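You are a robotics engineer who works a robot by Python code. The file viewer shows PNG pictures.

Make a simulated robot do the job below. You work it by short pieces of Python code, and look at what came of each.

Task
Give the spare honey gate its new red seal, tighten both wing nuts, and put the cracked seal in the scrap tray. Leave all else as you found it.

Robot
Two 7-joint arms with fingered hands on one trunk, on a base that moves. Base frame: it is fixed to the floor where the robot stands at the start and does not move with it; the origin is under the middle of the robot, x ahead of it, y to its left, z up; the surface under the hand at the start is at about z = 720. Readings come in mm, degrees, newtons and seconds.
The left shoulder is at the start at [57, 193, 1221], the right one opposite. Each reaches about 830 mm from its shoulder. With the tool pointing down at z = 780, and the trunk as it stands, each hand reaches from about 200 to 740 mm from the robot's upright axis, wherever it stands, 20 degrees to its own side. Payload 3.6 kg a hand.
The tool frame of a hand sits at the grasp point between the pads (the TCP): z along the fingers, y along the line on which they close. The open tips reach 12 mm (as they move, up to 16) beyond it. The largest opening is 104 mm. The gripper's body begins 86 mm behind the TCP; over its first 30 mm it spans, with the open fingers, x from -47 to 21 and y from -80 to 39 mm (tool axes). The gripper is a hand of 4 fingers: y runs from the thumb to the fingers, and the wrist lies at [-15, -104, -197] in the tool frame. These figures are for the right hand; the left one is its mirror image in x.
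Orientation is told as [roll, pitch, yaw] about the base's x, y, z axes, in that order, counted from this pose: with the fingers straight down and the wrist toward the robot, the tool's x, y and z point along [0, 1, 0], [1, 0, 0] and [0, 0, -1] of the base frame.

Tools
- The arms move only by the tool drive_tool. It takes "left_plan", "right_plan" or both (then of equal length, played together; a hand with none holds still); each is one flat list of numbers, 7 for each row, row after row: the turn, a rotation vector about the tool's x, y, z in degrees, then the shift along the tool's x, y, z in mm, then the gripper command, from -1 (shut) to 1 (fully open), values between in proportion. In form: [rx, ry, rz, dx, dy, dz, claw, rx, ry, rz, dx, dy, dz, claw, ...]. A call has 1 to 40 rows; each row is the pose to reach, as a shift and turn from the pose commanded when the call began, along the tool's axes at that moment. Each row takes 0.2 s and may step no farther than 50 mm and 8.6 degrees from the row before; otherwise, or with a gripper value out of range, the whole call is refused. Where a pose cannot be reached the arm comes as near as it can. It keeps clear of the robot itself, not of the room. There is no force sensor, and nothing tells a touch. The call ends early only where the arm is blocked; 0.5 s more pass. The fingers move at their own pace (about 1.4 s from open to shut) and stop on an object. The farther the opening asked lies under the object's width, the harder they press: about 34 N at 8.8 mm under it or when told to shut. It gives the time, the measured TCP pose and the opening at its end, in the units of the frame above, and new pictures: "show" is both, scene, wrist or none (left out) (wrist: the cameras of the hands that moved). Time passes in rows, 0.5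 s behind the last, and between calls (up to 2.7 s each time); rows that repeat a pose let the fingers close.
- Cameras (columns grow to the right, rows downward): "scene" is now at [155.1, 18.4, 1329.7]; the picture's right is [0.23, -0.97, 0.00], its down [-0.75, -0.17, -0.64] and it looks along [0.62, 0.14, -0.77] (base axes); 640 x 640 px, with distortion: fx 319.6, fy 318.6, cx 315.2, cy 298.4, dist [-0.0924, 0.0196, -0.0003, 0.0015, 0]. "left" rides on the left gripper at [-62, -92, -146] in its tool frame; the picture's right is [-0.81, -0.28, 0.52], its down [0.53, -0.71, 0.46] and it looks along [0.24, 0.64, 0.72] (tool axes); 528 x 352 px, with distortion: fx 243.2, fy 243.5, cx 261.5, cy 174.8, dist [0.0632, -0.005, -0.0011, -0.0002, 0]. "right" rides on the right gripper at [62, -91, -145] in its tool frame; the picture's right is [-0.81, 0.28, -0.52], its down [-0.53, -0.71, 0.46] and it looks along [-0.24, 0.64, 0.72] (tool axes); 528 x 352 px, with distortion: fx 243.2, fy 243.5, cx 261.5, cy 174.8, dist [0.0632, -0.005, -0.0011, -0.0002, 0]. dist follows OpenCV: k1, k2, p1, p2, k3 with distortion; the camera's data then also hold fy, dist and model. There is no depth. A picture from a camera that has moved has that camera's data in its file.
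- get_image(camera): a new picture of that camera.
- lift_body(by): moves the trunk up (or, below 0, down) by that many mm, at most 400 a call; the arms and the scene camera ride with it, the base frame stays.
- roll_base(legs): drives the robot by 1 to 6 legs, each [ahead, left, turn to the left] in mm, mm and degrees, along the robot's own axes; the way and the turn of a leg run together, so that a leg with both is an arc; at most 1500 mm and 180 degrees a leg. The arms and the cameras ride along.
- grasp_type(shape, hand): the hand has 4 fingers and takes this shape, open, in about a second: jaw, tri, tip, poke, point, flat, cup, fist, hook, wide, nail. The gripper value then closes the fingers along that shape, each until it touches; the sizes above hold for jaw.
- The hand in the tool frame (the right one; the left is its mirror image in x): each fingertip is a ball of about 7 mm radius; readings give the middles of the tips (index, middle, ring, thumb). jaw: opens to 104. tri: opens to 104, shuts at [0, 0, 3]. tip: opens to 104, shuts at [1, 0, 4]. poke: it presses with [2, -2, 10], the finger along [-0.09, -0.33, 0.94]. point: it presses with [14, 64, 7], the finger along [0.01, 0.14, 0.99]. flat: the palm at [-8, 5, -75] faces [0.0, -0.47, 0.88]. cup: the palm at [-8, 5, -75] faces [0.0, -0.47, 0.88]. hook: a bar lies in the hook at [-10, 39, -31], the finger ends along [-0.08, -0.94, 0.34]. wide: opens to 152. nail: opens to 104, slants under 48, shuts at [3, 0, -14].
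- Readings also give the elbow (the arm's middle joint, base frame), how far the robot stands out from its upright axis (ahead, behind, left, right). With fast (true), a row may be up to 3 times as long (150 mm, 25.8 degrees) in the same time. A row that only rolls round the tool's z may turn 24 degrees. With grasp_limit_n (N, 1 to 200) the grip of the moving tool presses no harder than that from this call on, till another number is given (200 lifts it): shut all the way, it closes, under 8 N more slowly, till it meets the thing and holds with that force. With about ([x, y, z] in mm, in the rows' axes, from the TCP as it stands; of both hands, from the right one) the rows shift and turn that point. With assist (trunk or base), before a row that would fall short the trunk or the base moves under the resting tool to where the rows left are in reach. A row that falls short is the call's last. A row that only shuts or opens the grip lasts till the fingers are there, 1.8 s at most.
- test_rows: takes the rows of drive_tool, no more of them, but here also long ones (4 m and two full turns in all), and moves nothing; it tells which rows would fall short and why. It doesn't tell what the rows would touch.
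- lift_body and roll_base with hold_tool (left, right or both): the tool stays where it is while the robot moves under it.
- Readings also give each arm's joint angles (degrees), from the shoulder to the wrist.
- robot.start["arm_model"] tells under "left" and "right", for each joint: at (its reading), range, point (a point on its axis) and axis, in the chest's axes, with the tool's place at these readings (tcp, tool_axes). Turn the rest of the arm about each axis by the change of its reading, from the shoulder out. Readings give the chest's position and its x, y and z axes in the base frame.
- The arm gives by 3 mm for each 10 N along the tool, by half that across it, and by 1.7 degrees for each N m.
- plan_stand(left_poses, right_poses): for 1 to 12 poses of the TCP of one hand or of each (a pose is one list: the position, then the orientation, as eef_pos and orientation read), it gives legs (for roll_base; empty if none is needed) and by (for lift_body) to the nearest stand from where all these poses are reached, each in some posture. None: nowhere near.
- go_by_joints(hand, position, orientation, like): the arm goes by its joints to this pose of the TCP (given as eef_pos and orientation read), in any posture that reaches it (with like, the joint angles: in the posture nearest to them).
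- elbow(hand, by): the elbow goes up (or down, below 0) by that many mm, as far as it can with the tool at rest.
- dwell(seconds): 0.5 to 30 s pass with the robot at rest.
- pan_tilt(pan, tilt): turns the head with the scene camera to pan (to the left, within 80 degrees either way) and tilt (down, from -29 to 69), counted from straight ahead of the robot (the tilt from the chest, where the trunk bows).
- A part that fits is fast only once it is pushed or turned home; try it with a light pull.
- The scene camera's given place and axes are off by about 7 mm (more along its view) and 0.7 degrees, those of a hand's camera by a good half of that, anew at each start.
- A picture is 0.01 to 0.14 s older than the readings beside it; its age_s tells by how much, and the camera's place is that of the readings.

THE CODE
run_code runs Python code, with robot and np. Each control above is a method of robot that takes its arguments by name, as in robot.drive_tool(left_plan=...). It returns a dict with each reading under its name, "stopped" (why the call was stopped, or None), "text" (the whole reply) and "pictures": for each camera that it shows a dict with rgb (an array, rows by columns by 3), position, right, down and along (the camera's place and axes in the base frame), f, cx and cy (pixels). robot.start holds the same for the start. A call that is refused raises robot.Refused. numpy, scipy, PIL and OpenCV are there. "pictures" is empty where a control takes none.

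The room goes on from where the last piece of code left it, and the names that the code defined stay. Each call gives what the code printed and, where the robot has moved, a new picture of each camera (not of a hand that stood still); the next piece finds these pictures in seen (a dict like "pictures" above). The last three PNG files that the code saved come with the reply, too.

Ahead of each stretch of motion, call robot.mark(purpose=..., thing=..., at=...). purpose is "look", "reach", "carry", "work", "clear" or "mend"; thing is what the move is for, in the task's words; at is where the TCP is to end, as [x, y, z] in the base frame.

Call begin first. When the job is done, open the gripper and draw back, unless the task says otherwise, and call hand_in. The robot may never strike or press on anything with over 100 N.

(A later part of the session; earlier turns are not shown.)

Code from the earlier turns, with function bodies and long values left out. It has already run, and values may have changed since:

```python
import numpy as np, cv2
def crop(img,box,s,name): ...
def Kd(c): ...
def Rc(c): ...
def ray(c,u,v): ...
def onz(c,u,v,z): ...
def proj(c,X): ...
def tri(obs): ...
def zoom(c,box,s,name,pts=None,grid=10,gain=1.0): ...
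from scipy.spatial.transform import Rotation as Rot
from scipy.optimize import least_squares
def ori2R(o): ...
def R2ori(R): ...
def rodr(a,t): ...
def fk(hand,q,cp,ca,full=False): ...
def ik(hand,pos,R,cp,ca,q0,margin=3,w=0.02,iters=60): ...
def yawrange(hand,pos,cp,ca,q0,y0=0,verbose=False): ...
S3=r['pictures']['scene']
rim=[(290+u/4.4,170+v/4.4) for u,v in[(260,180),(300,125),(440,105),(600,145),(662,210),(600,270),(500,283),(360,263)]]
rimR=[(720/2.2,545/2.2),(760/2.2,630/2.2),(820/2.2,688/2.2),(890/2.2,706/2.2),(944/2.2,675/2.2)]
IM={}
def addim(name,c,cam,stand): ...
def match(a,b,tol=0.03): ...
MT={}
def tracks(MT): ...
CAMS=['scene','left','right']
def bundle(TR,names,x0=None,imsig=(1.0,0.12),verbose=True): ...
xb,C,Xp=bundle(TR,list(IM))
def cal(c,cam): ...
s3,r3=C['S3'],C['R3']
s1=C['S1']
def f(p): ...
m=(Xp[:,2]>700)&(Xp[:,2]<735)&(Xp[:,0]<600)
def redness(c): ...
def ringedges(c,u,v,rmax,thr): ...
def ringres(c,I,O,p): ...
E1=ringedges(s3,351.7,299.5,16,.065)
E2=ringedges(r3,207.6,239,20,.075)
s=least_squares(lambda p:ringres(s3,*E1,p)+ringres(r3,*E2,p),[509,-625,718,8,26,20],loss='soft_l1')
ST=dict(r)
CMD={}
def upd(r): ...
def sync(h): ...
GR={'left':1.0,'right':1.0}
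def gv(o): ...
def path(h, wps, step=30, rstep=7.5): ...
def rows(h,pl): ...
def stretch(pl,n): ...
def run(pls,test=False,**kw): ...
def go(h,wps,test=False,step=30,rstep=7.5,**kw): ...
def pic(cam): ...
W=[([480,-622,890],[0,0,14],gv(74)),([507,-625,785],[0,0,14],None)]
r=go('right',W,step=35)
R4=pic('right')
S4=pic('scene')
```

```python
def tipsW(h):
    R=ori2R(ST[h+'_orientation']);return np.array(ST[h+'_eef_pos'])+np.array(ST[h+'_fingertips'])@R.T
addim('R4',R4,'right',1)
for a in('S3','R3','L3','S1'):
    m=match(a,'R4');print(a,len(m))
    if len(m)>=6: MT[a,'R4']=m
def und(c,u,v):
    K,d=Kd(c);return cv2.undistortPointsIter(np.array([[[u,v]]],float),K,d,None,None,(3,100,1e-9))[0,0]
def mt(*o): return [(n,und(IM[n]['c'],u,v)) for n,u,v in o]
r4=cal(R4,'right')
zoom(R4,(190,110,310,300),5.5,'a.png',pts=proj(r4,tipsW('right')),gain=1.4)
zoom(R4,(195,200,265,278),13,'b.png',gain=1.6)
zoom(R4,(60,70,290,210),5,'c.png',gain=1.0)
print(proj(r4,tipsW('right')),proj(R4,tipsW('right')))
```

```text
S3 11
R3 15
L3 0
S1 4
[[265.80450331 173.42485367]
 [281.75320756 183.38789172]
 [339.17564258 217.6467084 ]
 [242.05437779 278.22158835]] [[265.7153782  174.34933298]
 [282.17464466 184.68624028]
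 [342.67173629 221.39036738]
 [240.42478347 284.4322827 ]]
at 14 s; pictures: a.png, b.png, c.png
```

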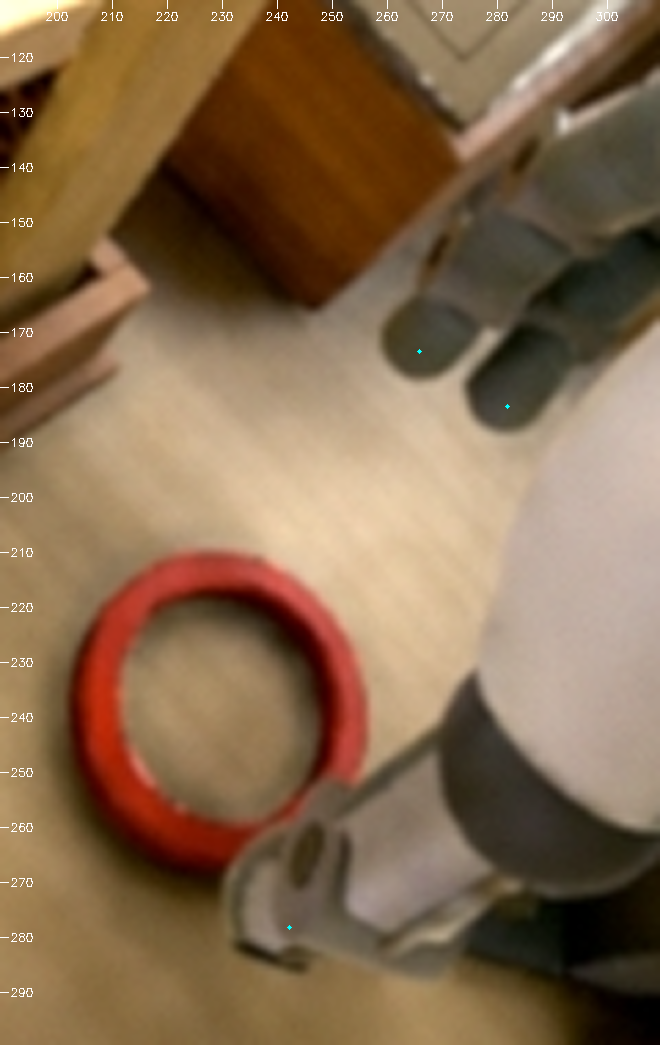

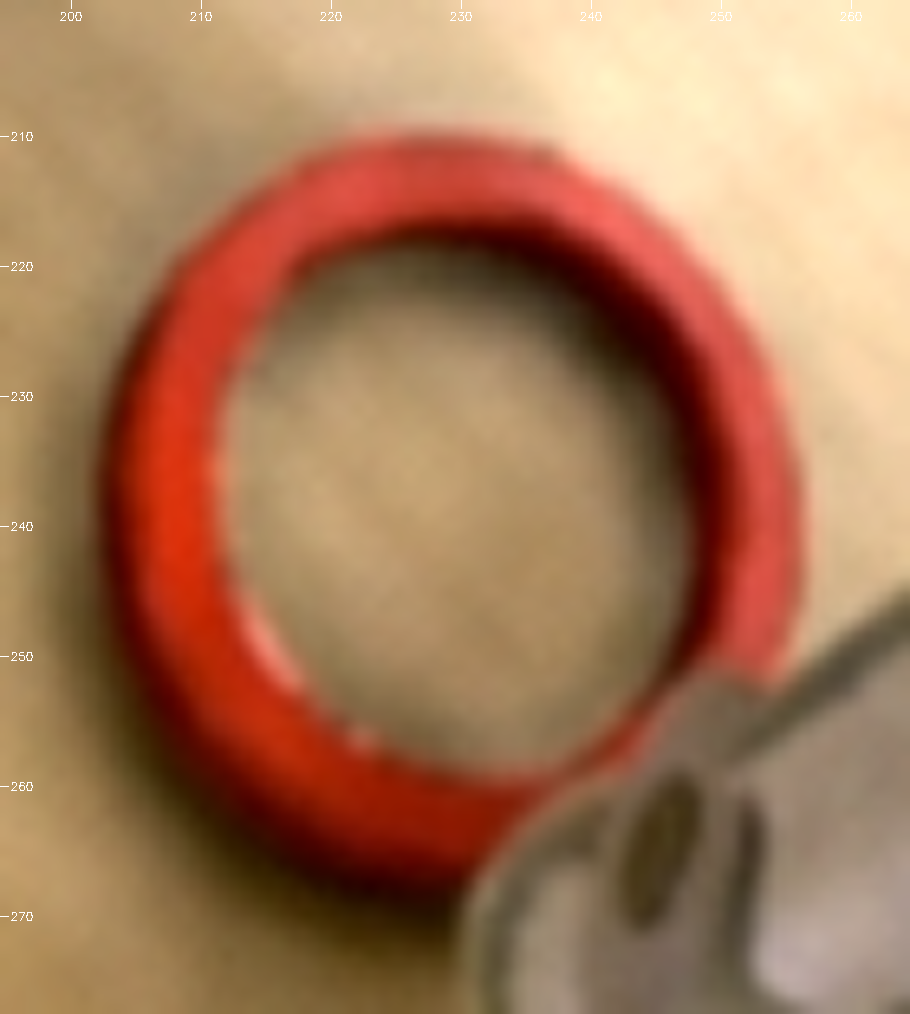

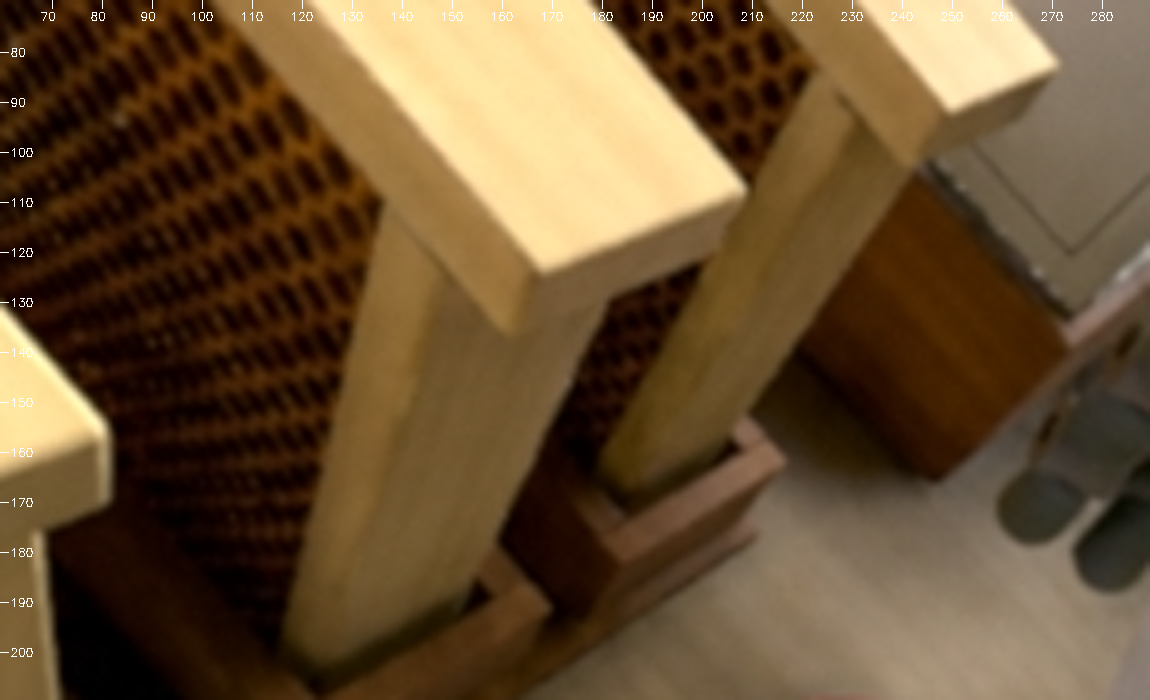

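```python
MAN=[mt(('S3',325.3,275),('R3',189,206),('R4',208.7,107.3)),
     mt(('S3',325.7,285.3),('R3',177.5,219.5),('R4',167.8,124.2)),
     mt(('S3',325.8,298.3),('R3',159.3,240.3),('R4',81,156)),
     mt(('R3',211,178.3),('R4',271.2,82.5)),
     mt(('S3',330,274.5),('R3',209.5,193.5),('R4',246.7,165.7))]
TR=tracks(MT)+MAN
xb,C,Xp=bundle(TR,list(IM));print(Xp[-5:].round(1))
MOUNT={c:xb[6*i:6*i+6] for i,c in enumerate(CAMS)}
s3,r3,r4=C['S3'],C['R3'],C['R4']
O4=np.array([(228,209.7),(237,211),(245,216.5),(252,225.5),(255.7,235),(256,243),(228,268.5),(218,266),(210,259),(204.5,250),(202,238),(203.5,227),(208,219.5),(217,212.5)])
I4=np.array([(228,218.5),(236,220),(243,226),(247.5,235),(248,243),(246,250),(241,256),(233,259),(225,257.5),(218,252.5),(213.5,245),(211.5,236),(213,227.5),(218,220.5)])
for h in (4,6,8):
    s=least_squares(lambda p:ringres(s3,*E1,np.r_[p[:3],h,p[3:]])[:36]+ringres(r3,*E2,np.r_[p[:3],h,p[3:]])[:36]+ringres(r4,I4,O4,np.r_[p[:3],h,p[3:]])*2,[509,-625,718,26,20],loss='soft_l1');print(h,s.x.round(1),np.std(s.fun))
print(tri([(s3,351.7,299.5),(r3,207.6,239),(r4,229.3,239)]))
print(proj(r4,tipsW('right')))
```

```text
median px 0.1536106561441733
scene [ 0.26  5.14  3.93  0.58 -0.31  0.19]
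left [ 1.16 -2.11  1.43 -0.36  0.05 -0.19]
right [-0.55  0.99 -7.99 -0.09 -0.04  0.13]
S0 [ 0.24 -0.13  0.16 -0.   -0.01 -0.02]
S1 [-0.21  0.26 -0.05 -0.04 -0.03  0.02]
S2 [ 0.14 -0.01 -0.14  0.05  0.04  0.01]
R0 [-0.51  0.08 -0.48 -0.    0.02 -0.  ]
L0 [ 0.53  0.03  0.46 -0.03  0.05 -0.02]
S3 [-0.15  0.21  0.13  0.02 -0.02  0.  ]
R3 [ 0.79 -0.24 -0.77  0.04  0.04  0.09]
L3 [-0.35 -0.37 -0.35 -0.02 -0.04 -0.01]
R4 [-0.36  0.31  0.6  -0.05 -0.06 -0.06]
[-0.14  1.51 -0.04  0.   -0.    0.  ]
[[ 478.7 -555.8  855. ]
 [ 456.6 -552.6  853.8]
 [ 425.6 -547.7  853.3]
 [ 533.4 -562.9  854.1]
 [ 594.7 -589.   715.3]]
4 [ 506.1 -623.9  721.8   26.4   19.9] 0.7599988931791368
6 [ 505.8 -623.8  721.3   26.    20.2] 0.8731656611278246
8 [ 505.6 -623.7  720.8   25.6   20.5] 1.0131133465577589
(array([ 505.9, -624.2,  723.6]), [0.6, 0.8, 1.3])
[[267.00406031 172.31569274]
 [282.91123548 182.32118364]
 [340.60726973 216.28968392]
 [243.372935   276.582472  ]]
at 14 s; pictures: none, as the robot has not moved
```

```python
r=go('right',[([506.3,-624.2,745],[0,0,14],gv(68),22),([506.3,-624.2,730],[0,0,14],None,8)])
print(r['right_fingertips'])
R5=pic('right');r5=cal(R5,'right')
zoom(R5,(200,150,330,290),7,'a.png',pts=proj(r5,tipsW('right')),gain=1.5)
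```

```text
right [505.7, -624.9, 731.3] [-0.1, -0.1, 14.0] open 67.8 err [-0.6 -0.7  1.3] q [41.7, 14.6, -20.6, 80.1, 17.6, -55.9, 3.4]
[[9.1, 40.5, 4.3], [-9.5, 39.0, 4.0], [-25.3, -6.3, -54.6], [-0.2, -42.0, 3.2]]
at 15 s; pictures: scene, right, a.png
```

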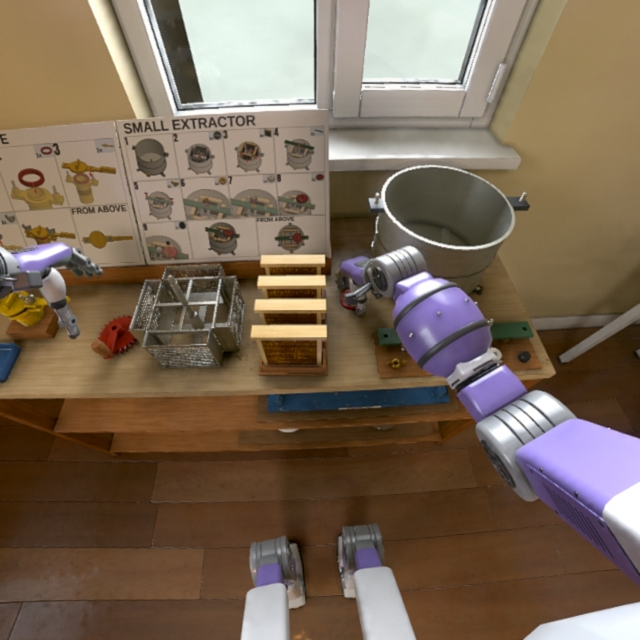

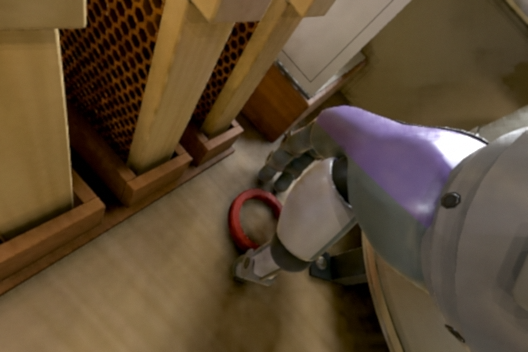

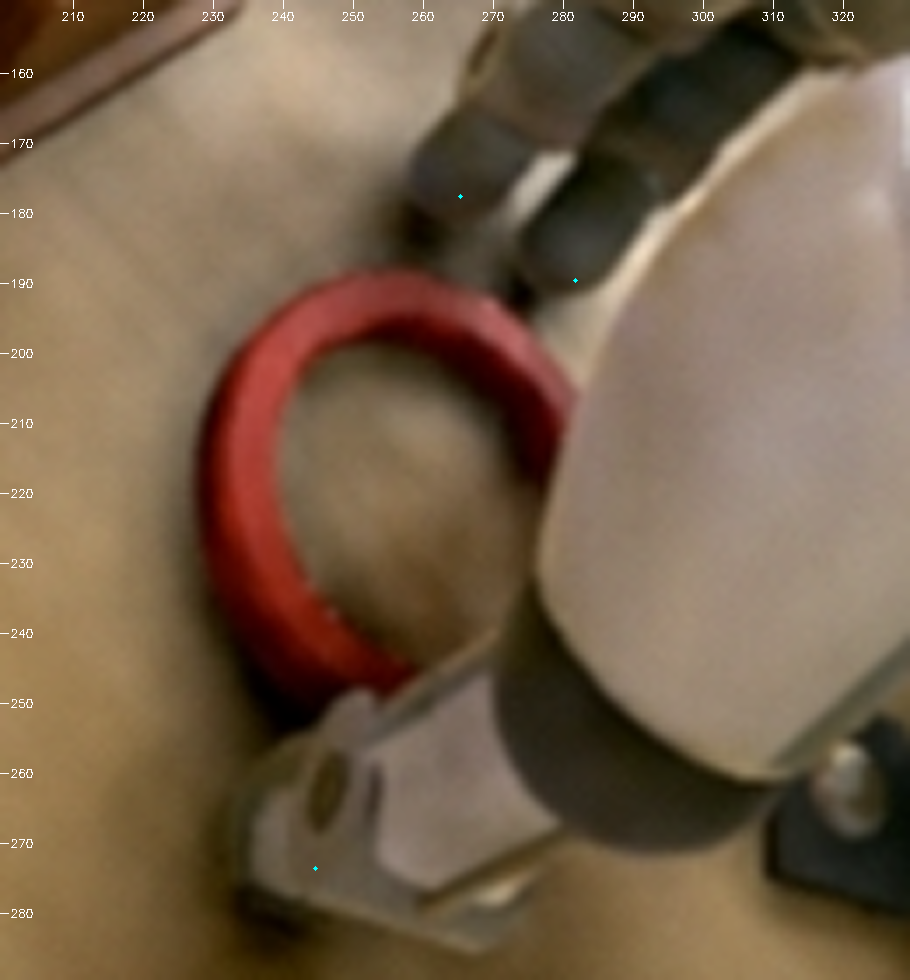

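```python
O5=np.array([(255,187.8),(265,189.8),(274,195),(281,203.5),(245,190.5),(236,197.5),(230,207.5),(227.7,219),(229,231),(234,242),(240,249.5)])
I5=np.array([(252,198.7),(259,200),(267,205),(273,213),(245,201),(240.5,207),(239,216),(240.5,226),(245,235),(251,241)])
def torres(c,I,O,p):
    cx,cy,zc,Rm,rt=p
    t=np.radians(np.arange(0,360,1.));P_=np.c_[cx+Rm*np.cos(t),cy+Rm*np.sin(t),zc+0*t];res=[]
    for q in np.r_[I,O]:
        o,w=ray(c,*q);d=P_-o;res.append(np.linalg.norm(d-np.outer(d@w,w),axis=1).min()-rt)
    return res
for nm,fn in dict(r45=lambda p:torres(r4,I4,O4,p)+torres(r5,I5,O5,p),all=lambda p:torres(r4,I4,O4,p)+torres(r5,I5,O5,p)+torres(r3,E2[0][::3],E2[1][::3],p)+torres(s3,E1[0][::3],E1[1][::3],p)).items():
    s=least_squares(fn,[506,-624,723,23,3.5]);print(nm,s.x.round(1),np.std(s.fun))
print(tipsW('right'))
```

```text
r45 [ 502.8 -623.3  730.2   22.8    4.1] 0.5085170442003909
all [ 505.7 -623.9  724.9   23.2    3.7] 0.8024569775390843
[[ 542.80455564 -606.27796017  727.05481643]
 [ 545.84816498 -624.68794781  727.38466059]
 [ 505.59216804 -650.90315838  785.93299485]
 [ 465.00279557 -635.25883114  728.02705502]]
at 15 s; pictures: none, as the robot has not moved
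```

```python
p,R=CMD['right']
r=run({'right':[(p,R,-1.0)]},grasp_limit_n=12)
print(r['right_fingertips'])
R6=pic('right')
zoom(R6,(200,150,330,290),7,'a.png',pts=proj(cal(R6,'right'),tipsW('right')),gain=1.5)
if 40<r['right_opening']<60:
    robot.mark(purpose="carry",thing="new red seal",at=[503,-624,790])
    r=go('right',[(p+[0,0,16],R,None,8),(p+[-3,0,60],R,None,22)])
    print(r['right_fingertips'])
    R7=pic('right')
    zoom(R7,(200,150,330,290),7,'b.png',pts=proj(cal(R7,'right'),tipsW('right')),gain=1.5)
```

```text
right [506.9, -622.5, 732.7] [-0.1, -0.1, 14.0] open 58.9 err [0.6 1.7 2.7] q [41.7, 14.6, -20.6, 80.1, 17.6, -56.0, 3.4]
[[9.2, 36.4, 3.9], [-9.0, 32.9, 4.9], [-25.3, -6.3, -54.6], [0.5, -38.3, 3.0]]
right [501.7, -624.0, 789.2] [-0.1, 0.2, 14.0] open 29.6 err [-1.6  0.2 -0.8] q [42.3, 16.5, -19.4, 91.3, 18.3, -67.3, 5.7]
[[7.9, 14.0, 1.4], [-9.0, 17.2, 2.0], [-24.7, -6.6, -59.4], [1.6, -14.4, -0.5]]
at 18 s; pictures: scene, right, a.png, b.png
```

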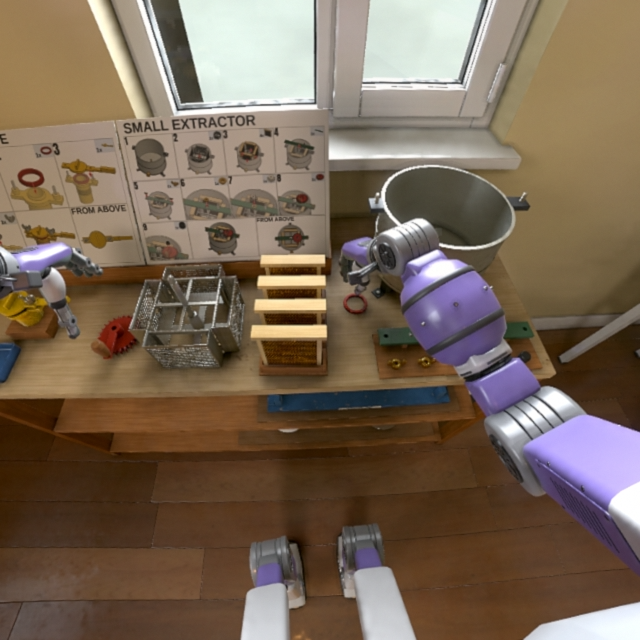

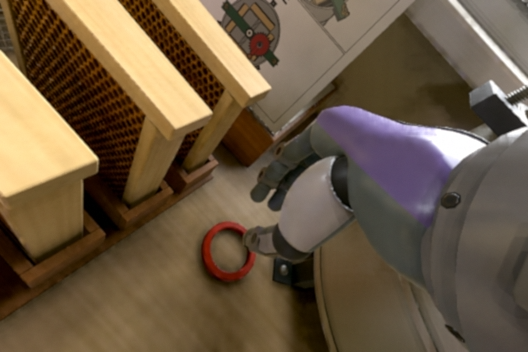

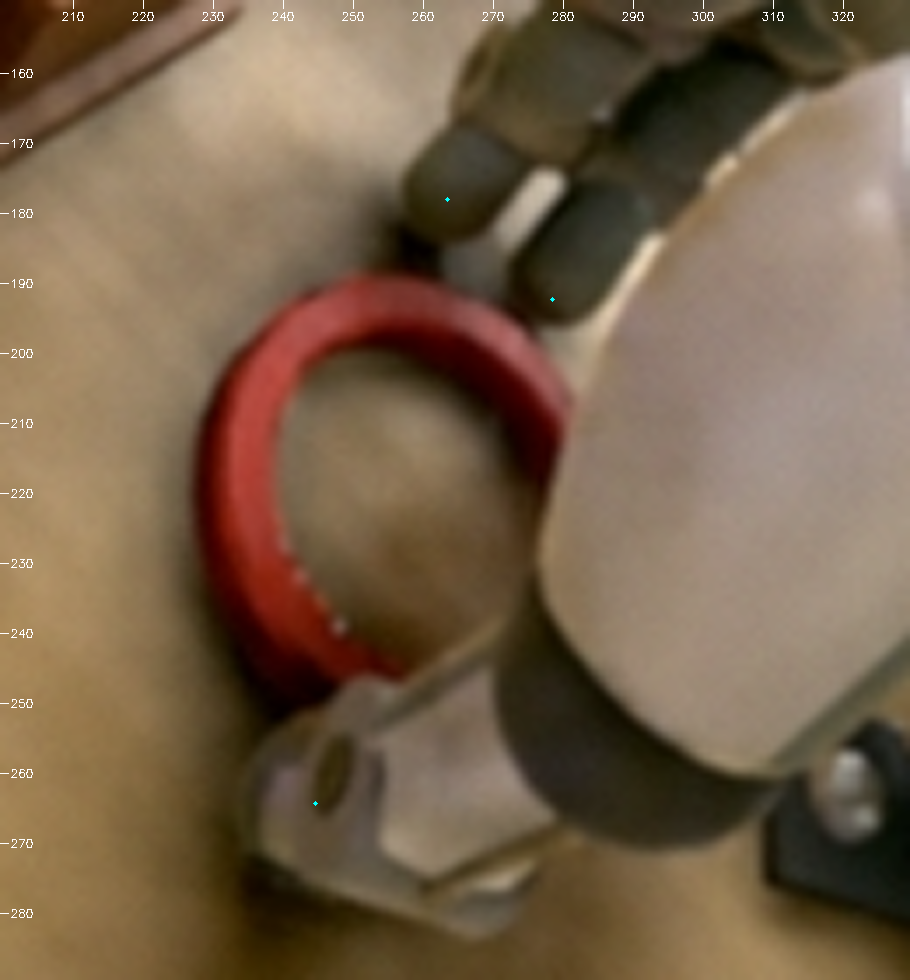

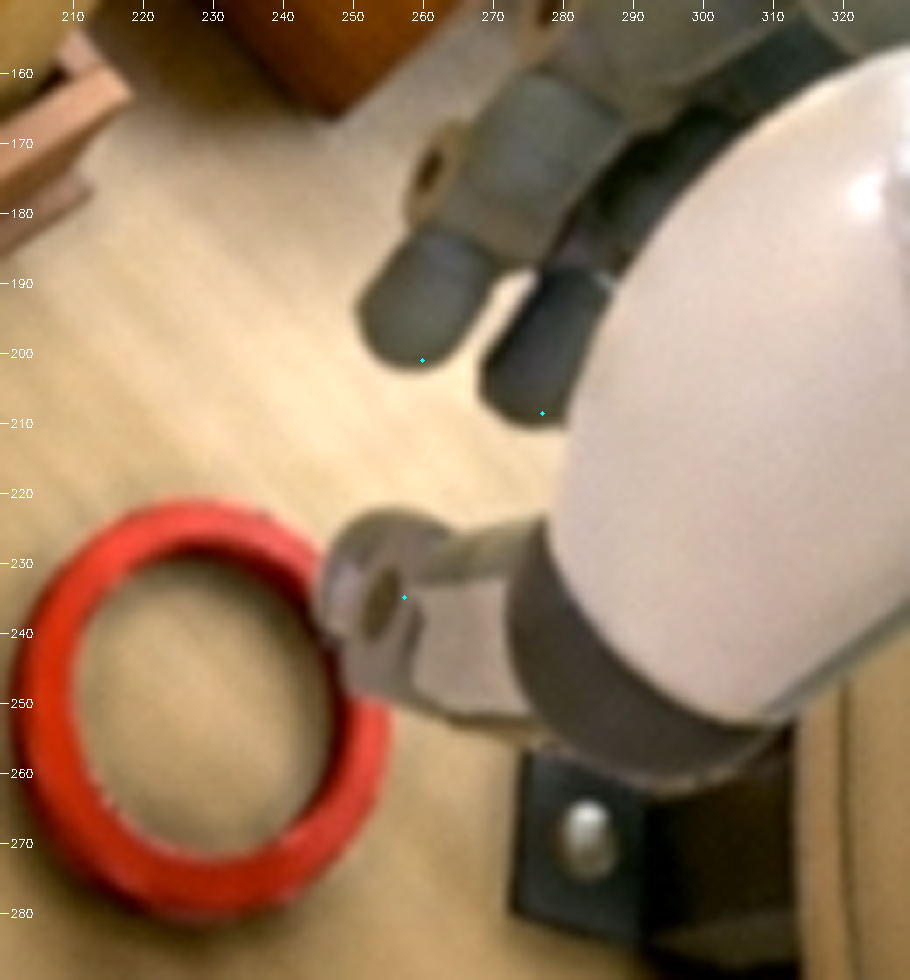

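```python
g=robot.get_image(camera='right');print(g['text'][:1200])
R8=g['pictures']['right'];r8=cal(R8,'right');S8=seen['scene'];s8=cal(S8,'scene')
zoom(R8,(190,170,300,295),8,'a.png',gain=1.3)
zoom(S8,(330,265,390,325),14,'b.png',gain=1.3)
print(R8['age_s'],R7['age_s'],R6['age_s'])
```

```text
taken
0.066 0.066 0.084
at 18 s; pictures: a.png, b.png
```

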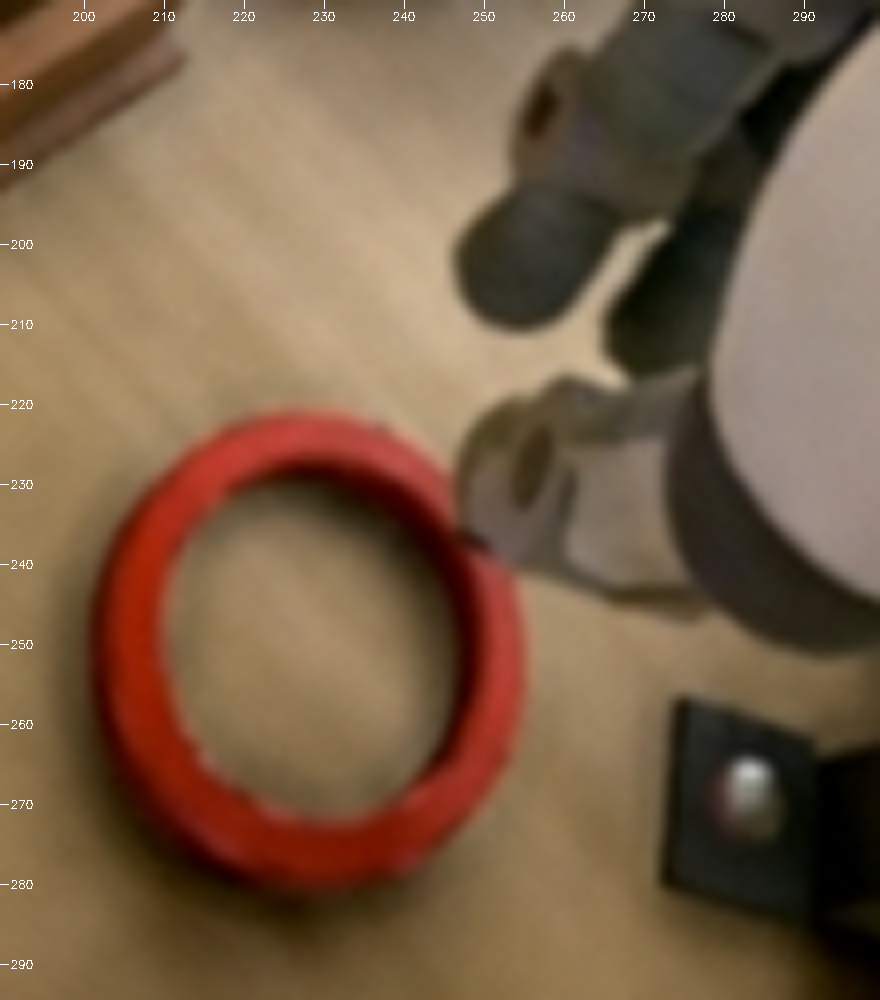

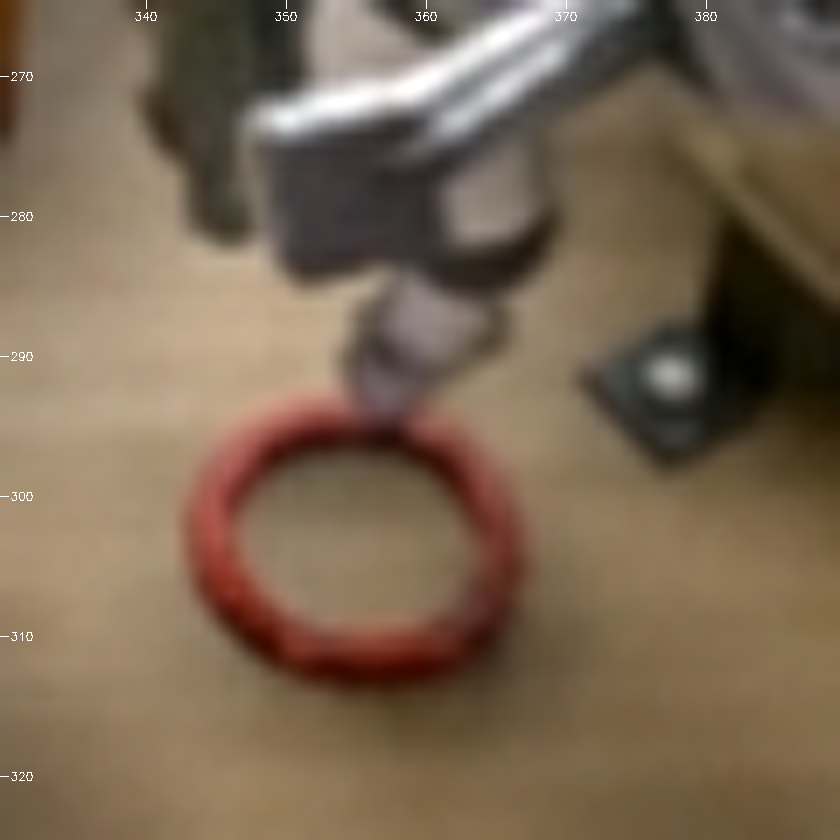

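```python
E8=ringedges(r8,228,251,36,.08)
keep=[i for i in range(36) if not 27<=i<=35]
E8=(E8[0][keep],E8[1][keep])
s=least_squares(lambda p:torres(r8,*E8,[p[0],p[1],725,p[2],p[3]]),[500,-630,23,3.7],loss='soft_l1');print(s.x.round(1),np.std(s.fun))
print(onz(s8,355,303.3,725),onz(cal(S3,'scene'),351.7,299.5,725))
s_=least_squares(lambda p:torres(cal(R4,'right'),I4,O4,[p[0],p[1],725,p[2],p[3]]),[500,-630,23,3.7],loss='soft_l1');print('before',s_.x.round(1))
s_=least_squares(lambda p:torres(r5,I5,O5,[p[0],p[1],725,p[2],p[3]]),[500,-630,23,3.7],loss='soft_l1');print('before5',s_.x.round(1))
ringxy=s.x[:2]
```

```text
[ 495.2 -628.9   23.4    3.5] 0.3376752593797022
[ 493.98569062 -629.30614266  725.        ] [ 505.44062422 -624.1737879   725.        ]
before [ 506.2 -624.3   23.5    4.1]
before5 [ 506.3 -625.1   23.7    4.5]
at 18 s; pictures: none, as the robot has not moved
```

```python
robot.mark(purpose="mend",thing="new red seal",at=[495,-629,733])
GR['right']=gv(64)
Rg=ori2R([0,0,14])@rodr([1,0,0],np.radians(-0.8))
print((Rg@np.array([0,-35,0]))[2])
if (Rg@np.array([0,-35,0]))[2]>0: Rg=ori2R([0,0,14])@rodr([1,0,0],np.radians(0.8))
r=go('right',[([495.6,-629.2,750],Rg,None,8),([495.6,-629.2,733.4],Rg,None,6)])
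print(r['right_fingertips'],r['time_s'])
R9=pic('right')
zoom(R9,(200,150,330,290),7,'a.png',pts=proj(cal(R9,'right'),tipsW('right')),gain=1.5)
print(tipsW('right').round(1))
```

```text
-0.4886763118700845
right [494.7, -627.6, 732.2] [0.0, -0.8, 14.1] open 63.4 err [-0.9  1.6 -1.2] q [38.8, 16.0, -19.8, 84.0, 17.8, -56.1, 3.7]
[[8.7, 39.4, 3.5], [-9.7, 38.0, 2.9], [-24.6, -6.7, -54.4], [0.3, -39.7, 3.2]] 20.6
[[ 530.8 -609.6  729.3]
 [ 534.  -627.7  729.8]
 [ 493.5 -653.3  786.5]
 [ 456.2 -637.   728.4]]
at 21 s; pictures: scene, right, a.png
```

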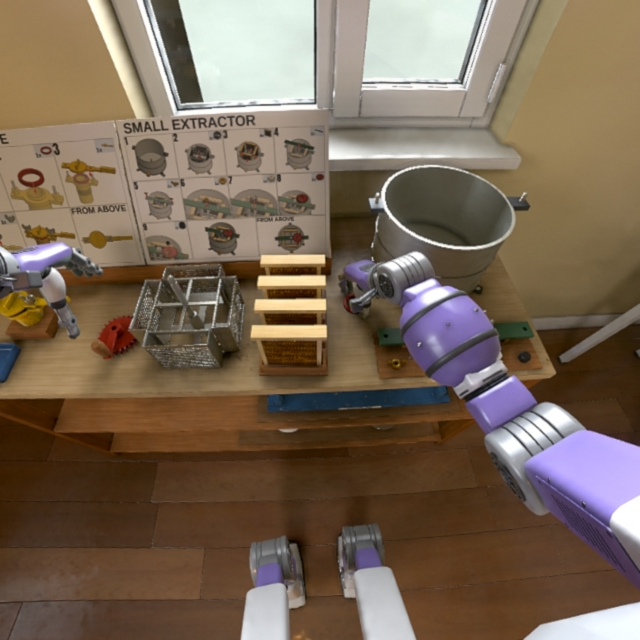

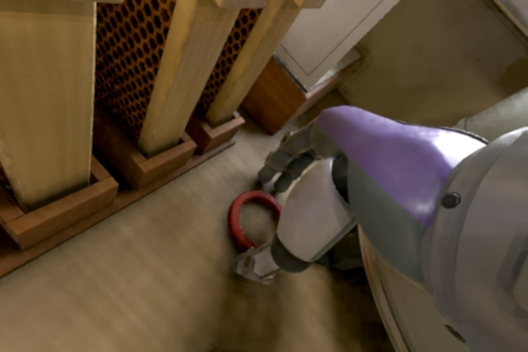

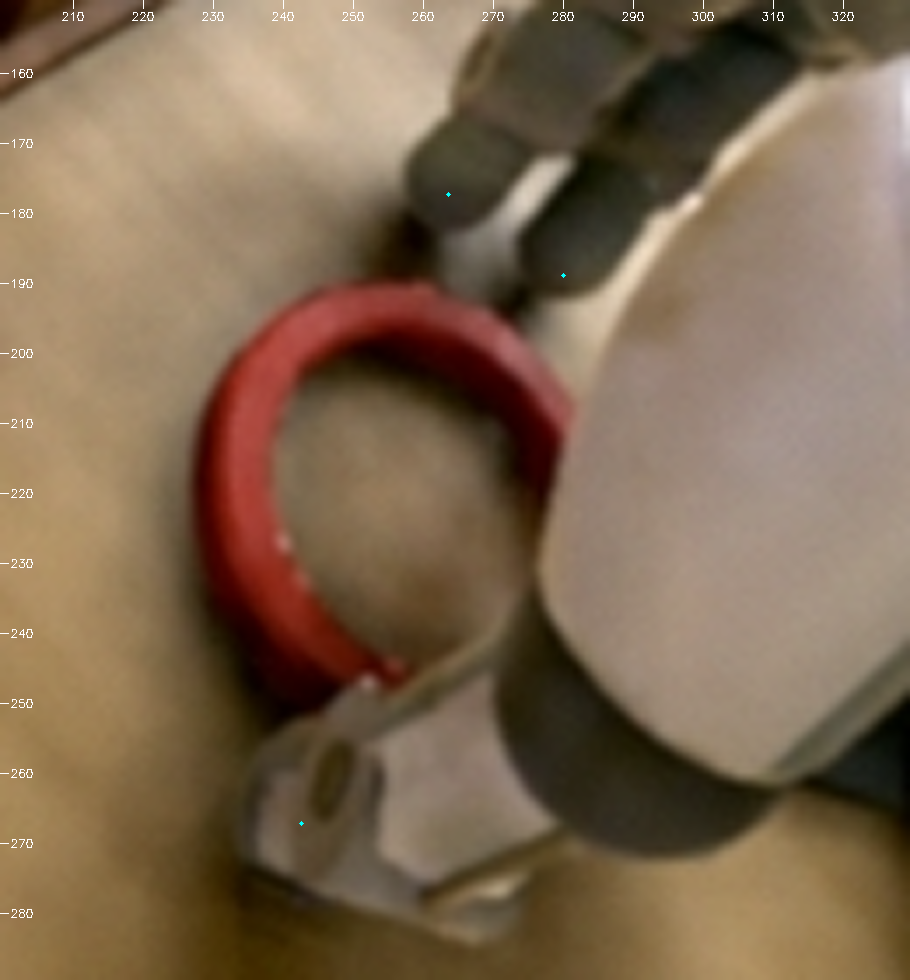

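```python
p,R=CMD['right']
r=run({'right':[(p,R,-1.0)]*3},grasp_limit_n=7)
print(r['right_fingertips'],r['time_s'])
R10=pic('right')
zoom(R10,(200,150,330,290),7,'a.png',pts=proj(cal(R10,'right'),tipsW('right')),gain=1.5)
```

```text
right [494.7, -627.6, 732.7] [-0.1, -0.8, 14.1] open 43.9 err [-0.9  1.6 -0.7] q [38.8, 16.0, -19.8, 84.1, 17.8, -56.1, 3.7]
[[8.9, 27.4, 3.7], [-9.4, 29.0, 3.2], [-24.9, -6.9, -59.8], [0.3, -32.4, 3.3]] 22.4
at 22 s; pictures: scene, right, a.png
```

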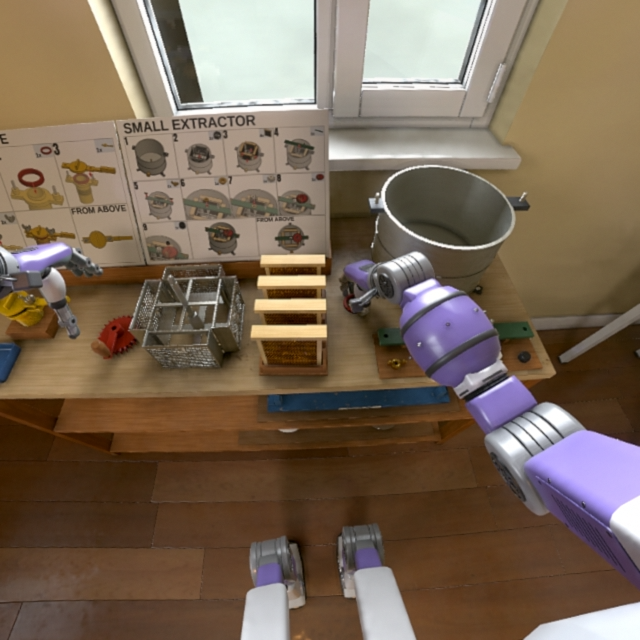

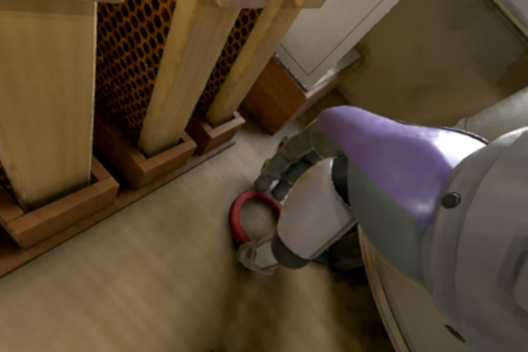

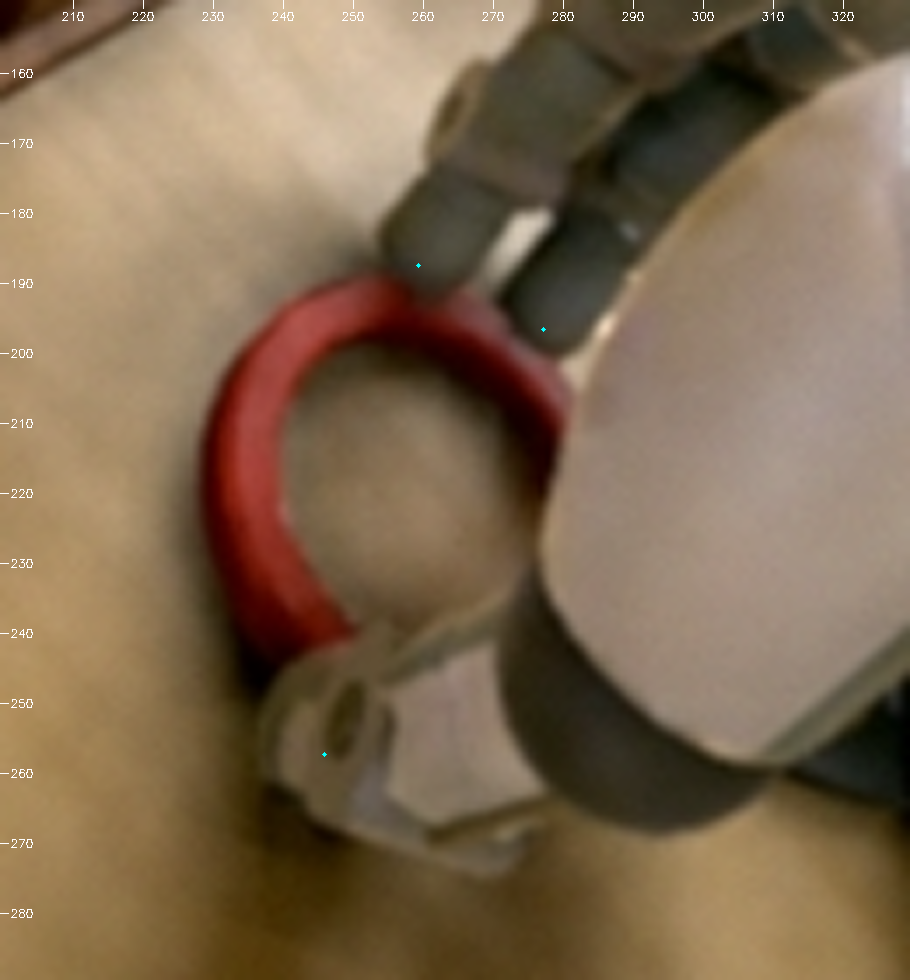

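```python
robot.mark(purpose="carry",thing="new red seal",at=[495,-629,750])
r=go('right',[(p+[0,0,18],R,None,5)])
print(r['right_fingertips'],r['time_s'])
R11=pic('right')
zoom(R11,(200,150,330,290),7,'a.png',pts=proj(cal(R11,'right'),tipsW('right')),gain=1.5)
```

```text
right [494.6, -629.5, 750.8] [-0.1, -0.8, 14.1] open 25.9 err [-1.  -0.3 -0.6] q [39.0, 16.6, -19.4, 87.5, 17.9, -59.5, 4.4]
[[7.6, 18.8, 4.6], [-9.1, 20.4, 3.7], [-25.1, -6.9, -57.1], [0.0, -21.4, 1.8]] 23.6
at 24 s; pictures: scene, right, a.png
```

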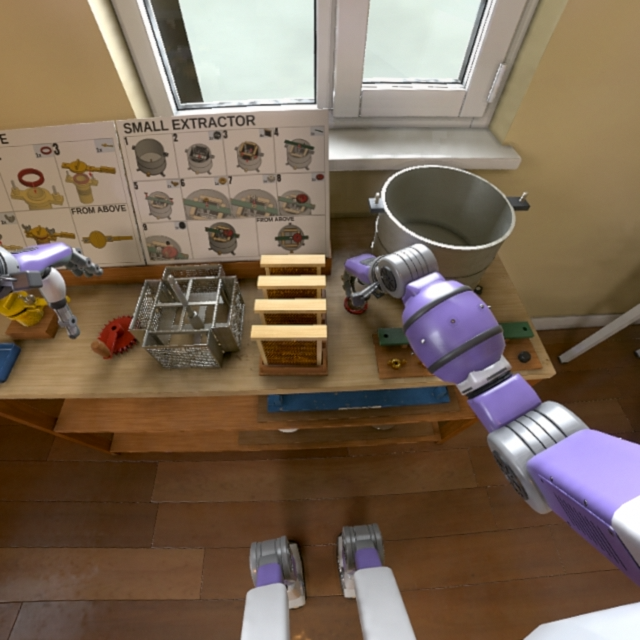

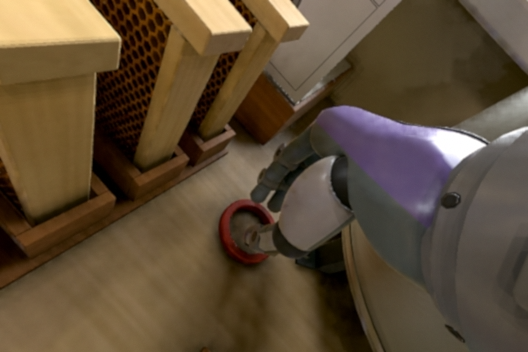

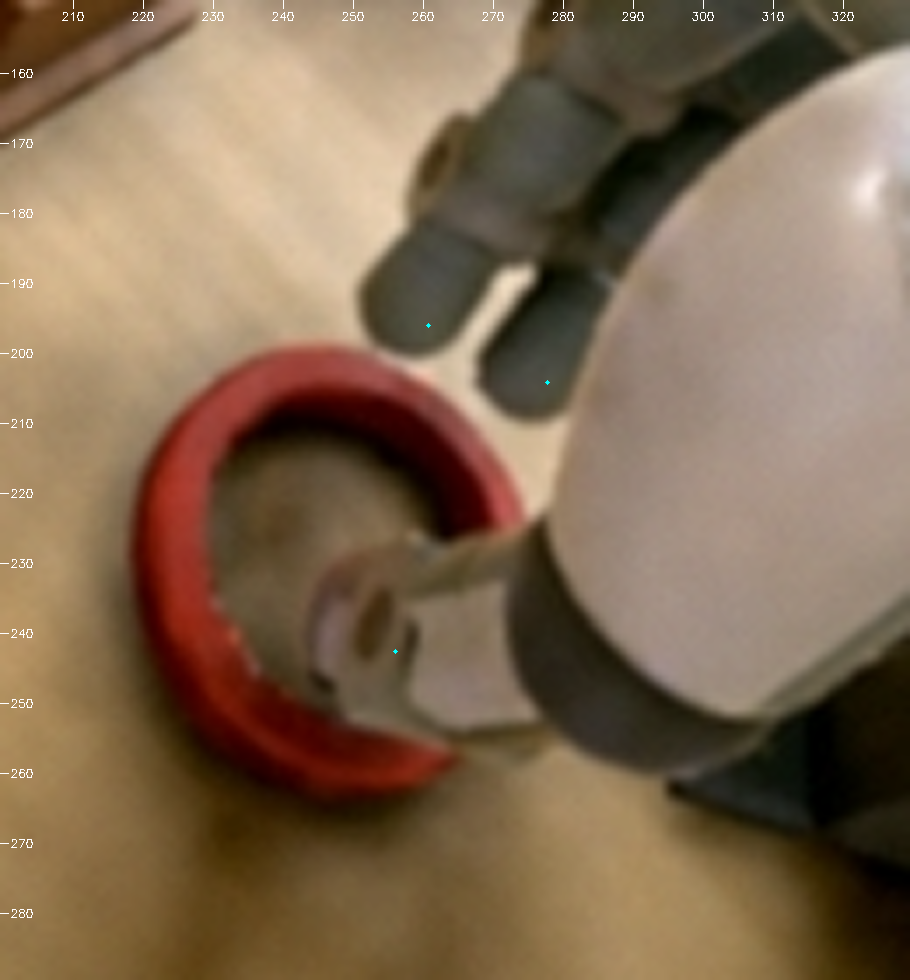

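```python
robot.mark(purpose="mend",thing="new red seal",at=[495,-629,735])
r=robot.grasp_type(shape='nail',hand='right');upd(r);print(r['right_fingertips'],r['right_opening'],r['time_s'])
GR['right']=1.0
p,R=CMD['right']
r=run({'right':[(p,R,gv(58))]},grasp_limit_n=5)
print(r['right_fingertips'],r['time_s'])
R12=pic('right');r12=cal(R12,'right')
zoom(R12,(200,150,330,290),7,'a.png',pts=proj(r12,tipsW('right')),gain=1.5)
for q in([42.9,16.3,-19.6,89.4,18.6,-66.1,5.2],[41.7,14.6,-20.6,80.1,17.6,-55.9,3.4],[41.7,14.6,-20.6,80.1,17.6,-56.0,3.4],[42.3,16.5,-19.4,91.3,18.3,-67.3,5.7],[38.8,16.0,-19.8,84.0,17.8,-56.1,3.7],[38.8,16.0,-19.8,84.1,17.8,-56.1,3.7],[39.0,16.6,-19.4,87.5,17.9,-59.5,4.4]):
    print(fk('right',q,ST['chest position'],ST['chest axes'])[0].round(1))
```

```text
[[1.3, 55.7, 3.5], [-9.2, -4.1, -46.1], [-24.7, -6.6, -54.2], [0.4, -57.6, 2.6]] 96.8 25.1
right [494.6, -629.6, 750.6] [-0.1, -0.8, 14.1] open 59.0 err [-1.  -0.4 -0.8] q [39.0, 16.6, -19.4, 87.5, 17.9, -59.4, 4.4]
[[0.4, 32.8, -6.2], [-8.4, -3.2, -48.5], [-25.8, -6.9, -55.7], [1.4, -35.3, -6.4]] 27.1
[ 506.4 -623.5  784.2]
[ 507.2 -622.1  730.9]
[ 506.8 -622.2  730.7]
[ 502.3 -623.1  789.3]
[ 494.3 -628.4  731.9]
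[ 494.6 -628.1  732.6]
[ 494.5 -628.8  750.7]
at 27 s; pictures: scene, right, a.png
```

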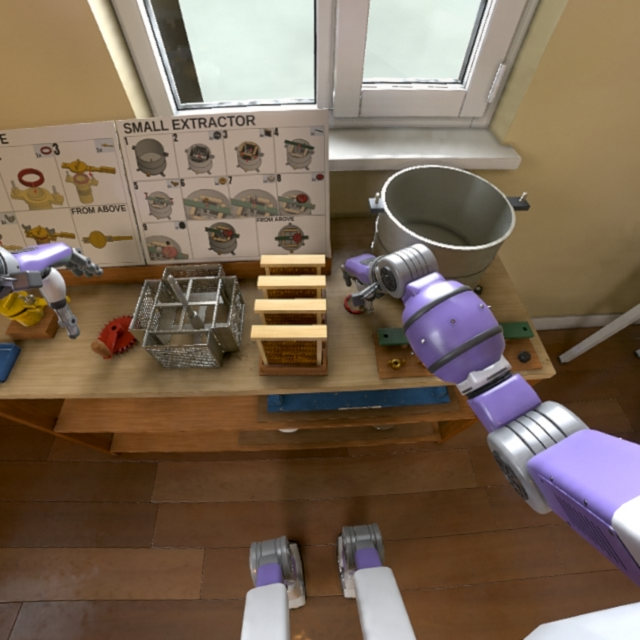

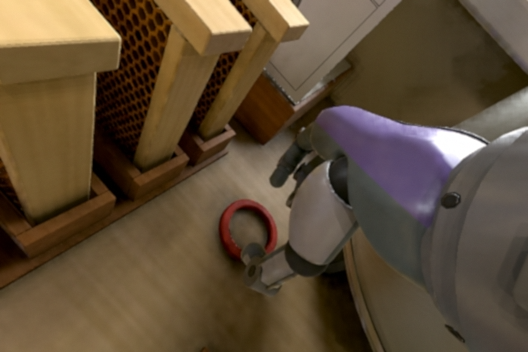

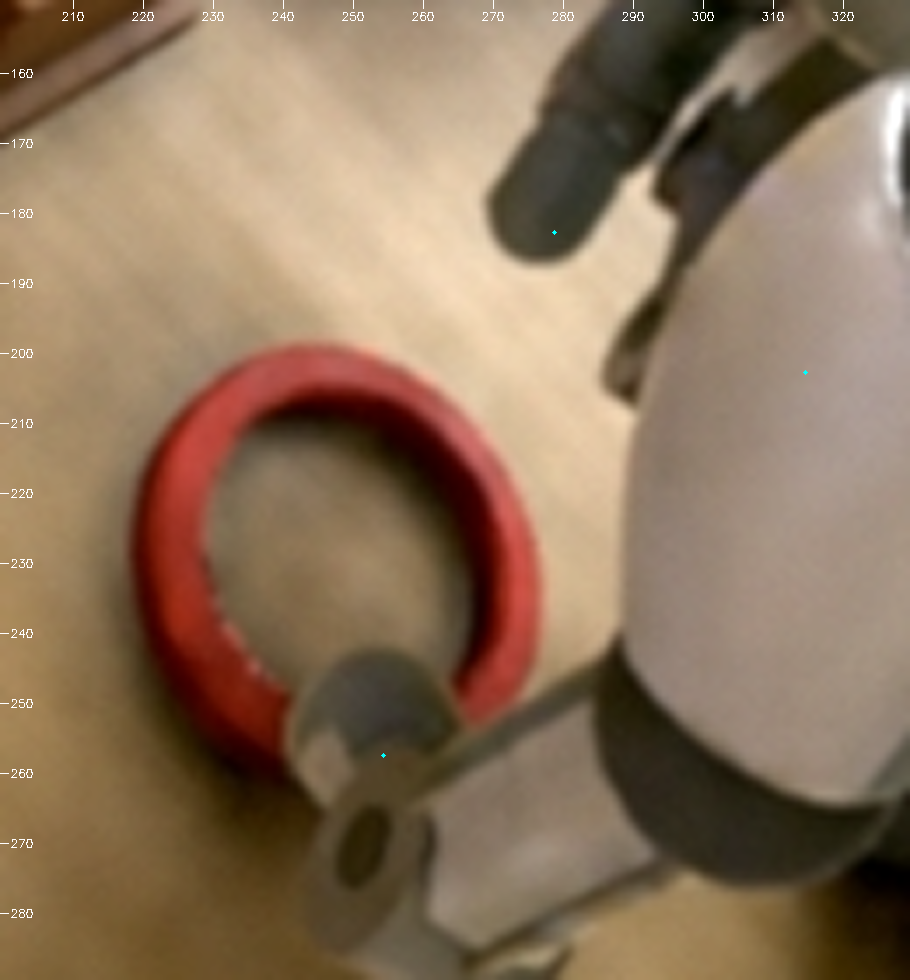

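```python
E12=ringedges(r12,247,231,38,.09)
keep=[i for i in range(36) if not 3<=i<=11]
E12=(E12[0][keep],E12[1][keep])
s=least_squares(lambda p:torres(r12,*E12,[p[0],p[1],724,p[2],p[3]]),[500,-630,23,3.7],loss='soft_l1');print(s.x.round(1),np.std(s.fun))
def intool(c,h,u,v,axis,val,st=None):
    st=st or ST
    R=ori2R(st[h+'_orientation']);o,w=ray(c,u,v);o=R.T@(o-np.array(st[h+'_eef_pos']));w=R.T@w
    return o+w*(val-o[axis])/w[axis]
print('thumb dip',intool(r12,'right',251,271,0,9).round(1),'tip',intool(r12,'right',253,253,0,1).round(1),'index',intool(r12,'right',277,179.5,0,.5).round(1))
ringxy=s.x[:2]
Rg=ori2R([0,0,14])
tg=np.r_[ringxy,722.3]-Rg@np.array([0.7,-1.2,0])+[0.9,0.0,0]
print(tg)
r=go('right',[(tg+[0,0,12],Rg,None,9),(tg,Rg,None,4)])
print(r['right_fingertips'],r['time_s'],fk('right',r['right_joint angles'],ST['chest position'],ST['chest axes'])[0].round(1))
R13=pic('right');r13=cal(R13,'right')
zoom(R13,(200,150,330,290),7,'a.png',pts=proj(r13,tipsW('right')),gain=1.5)
```

```text
Traceback (most recent call last):
  File "code29", line 2, in <module>
    E12=ringedges(r12,247,231,38,.09)
  File "code15", line 24, in ringedges
    I.append([u+rr[k[0]]*np.cos(t),v+rr[k[0]]*np.sin(t)]);O.append([u+rr[k[-1]]*np.cos(t),v+rr[k[-1]]*np.sin(t)])
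                   ~^^^
IndexError: index 0 is out of bounds for axis 0 with size 0
at 27 s; pictures: none, as the robot has not moved
```

```python
def ringedges(c,u,v,rmax,thr,angs=range(0,360,10),rmin=2):
    from scipy.ndimage import map_coordinates
    m=redness(c);I=[];O=[]
    for t in np.radians(list(angs)):
        rr=np.arange(rmin,rmax,.1);p=map_coordinates(m,[v+rr*np.sin(t),u+rr*np.cos(t)],order=1)
        if p.max()<thr*1.8: continue
        k=np.where(p>(p.max()+thr)/2)[0]
        I.append([u+rr[k[0]]*np.cos(t),v+rr[k[0]]*np.sin(t)]);O.append([u+rr[k[-1]]*np.cos(t),v+rr[k[-1]]*np.sin(t)])
    return np.array(I),np.array(O)
E12=ringedges(r12,247,231,38,.09,range(125,390,10))
s=least_squares(lambda p:torres(r12,*E12,[p[0],p[1],724,p[2],p[3]]),[500,-630,23,3.7],loss='soft_l1');print(s.x.round(1),np.std(s.fun))
def intool(c,h,u,v,axis,val,st=None):
    st=st or ST
    R=ori2R(st[h+'_orientation']);o,w=ray(c,u,v);o=R.T@(o-np.array(st[h+'_eef_pos']));w=R.T@w
    return o+w*(val-o[axis])/w[axis]
print('thumb dip',intool(r12,'right',251,271,0,9).round(1),'tip',intool(r12,'right',253,253,0,1).round(1),'index',intool(r12,'right',277,179.5,0,.5).round(1))
ringxy=s.x[:2]
zoom(R12,(200,150,330,290),7,'a.png',pts=np.r_[E12[0],E12[1]],gain=1.5)
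```

```text
[ 492.2 -630.4   22.9    3. ] 0.7374161131644934
thumb dip [  9.  -51.1 -24.7] tip [  1.  -30.6  -1.1] index [ 0.5 39.6 -1. ]
at 27 s; pictures: a.png
```

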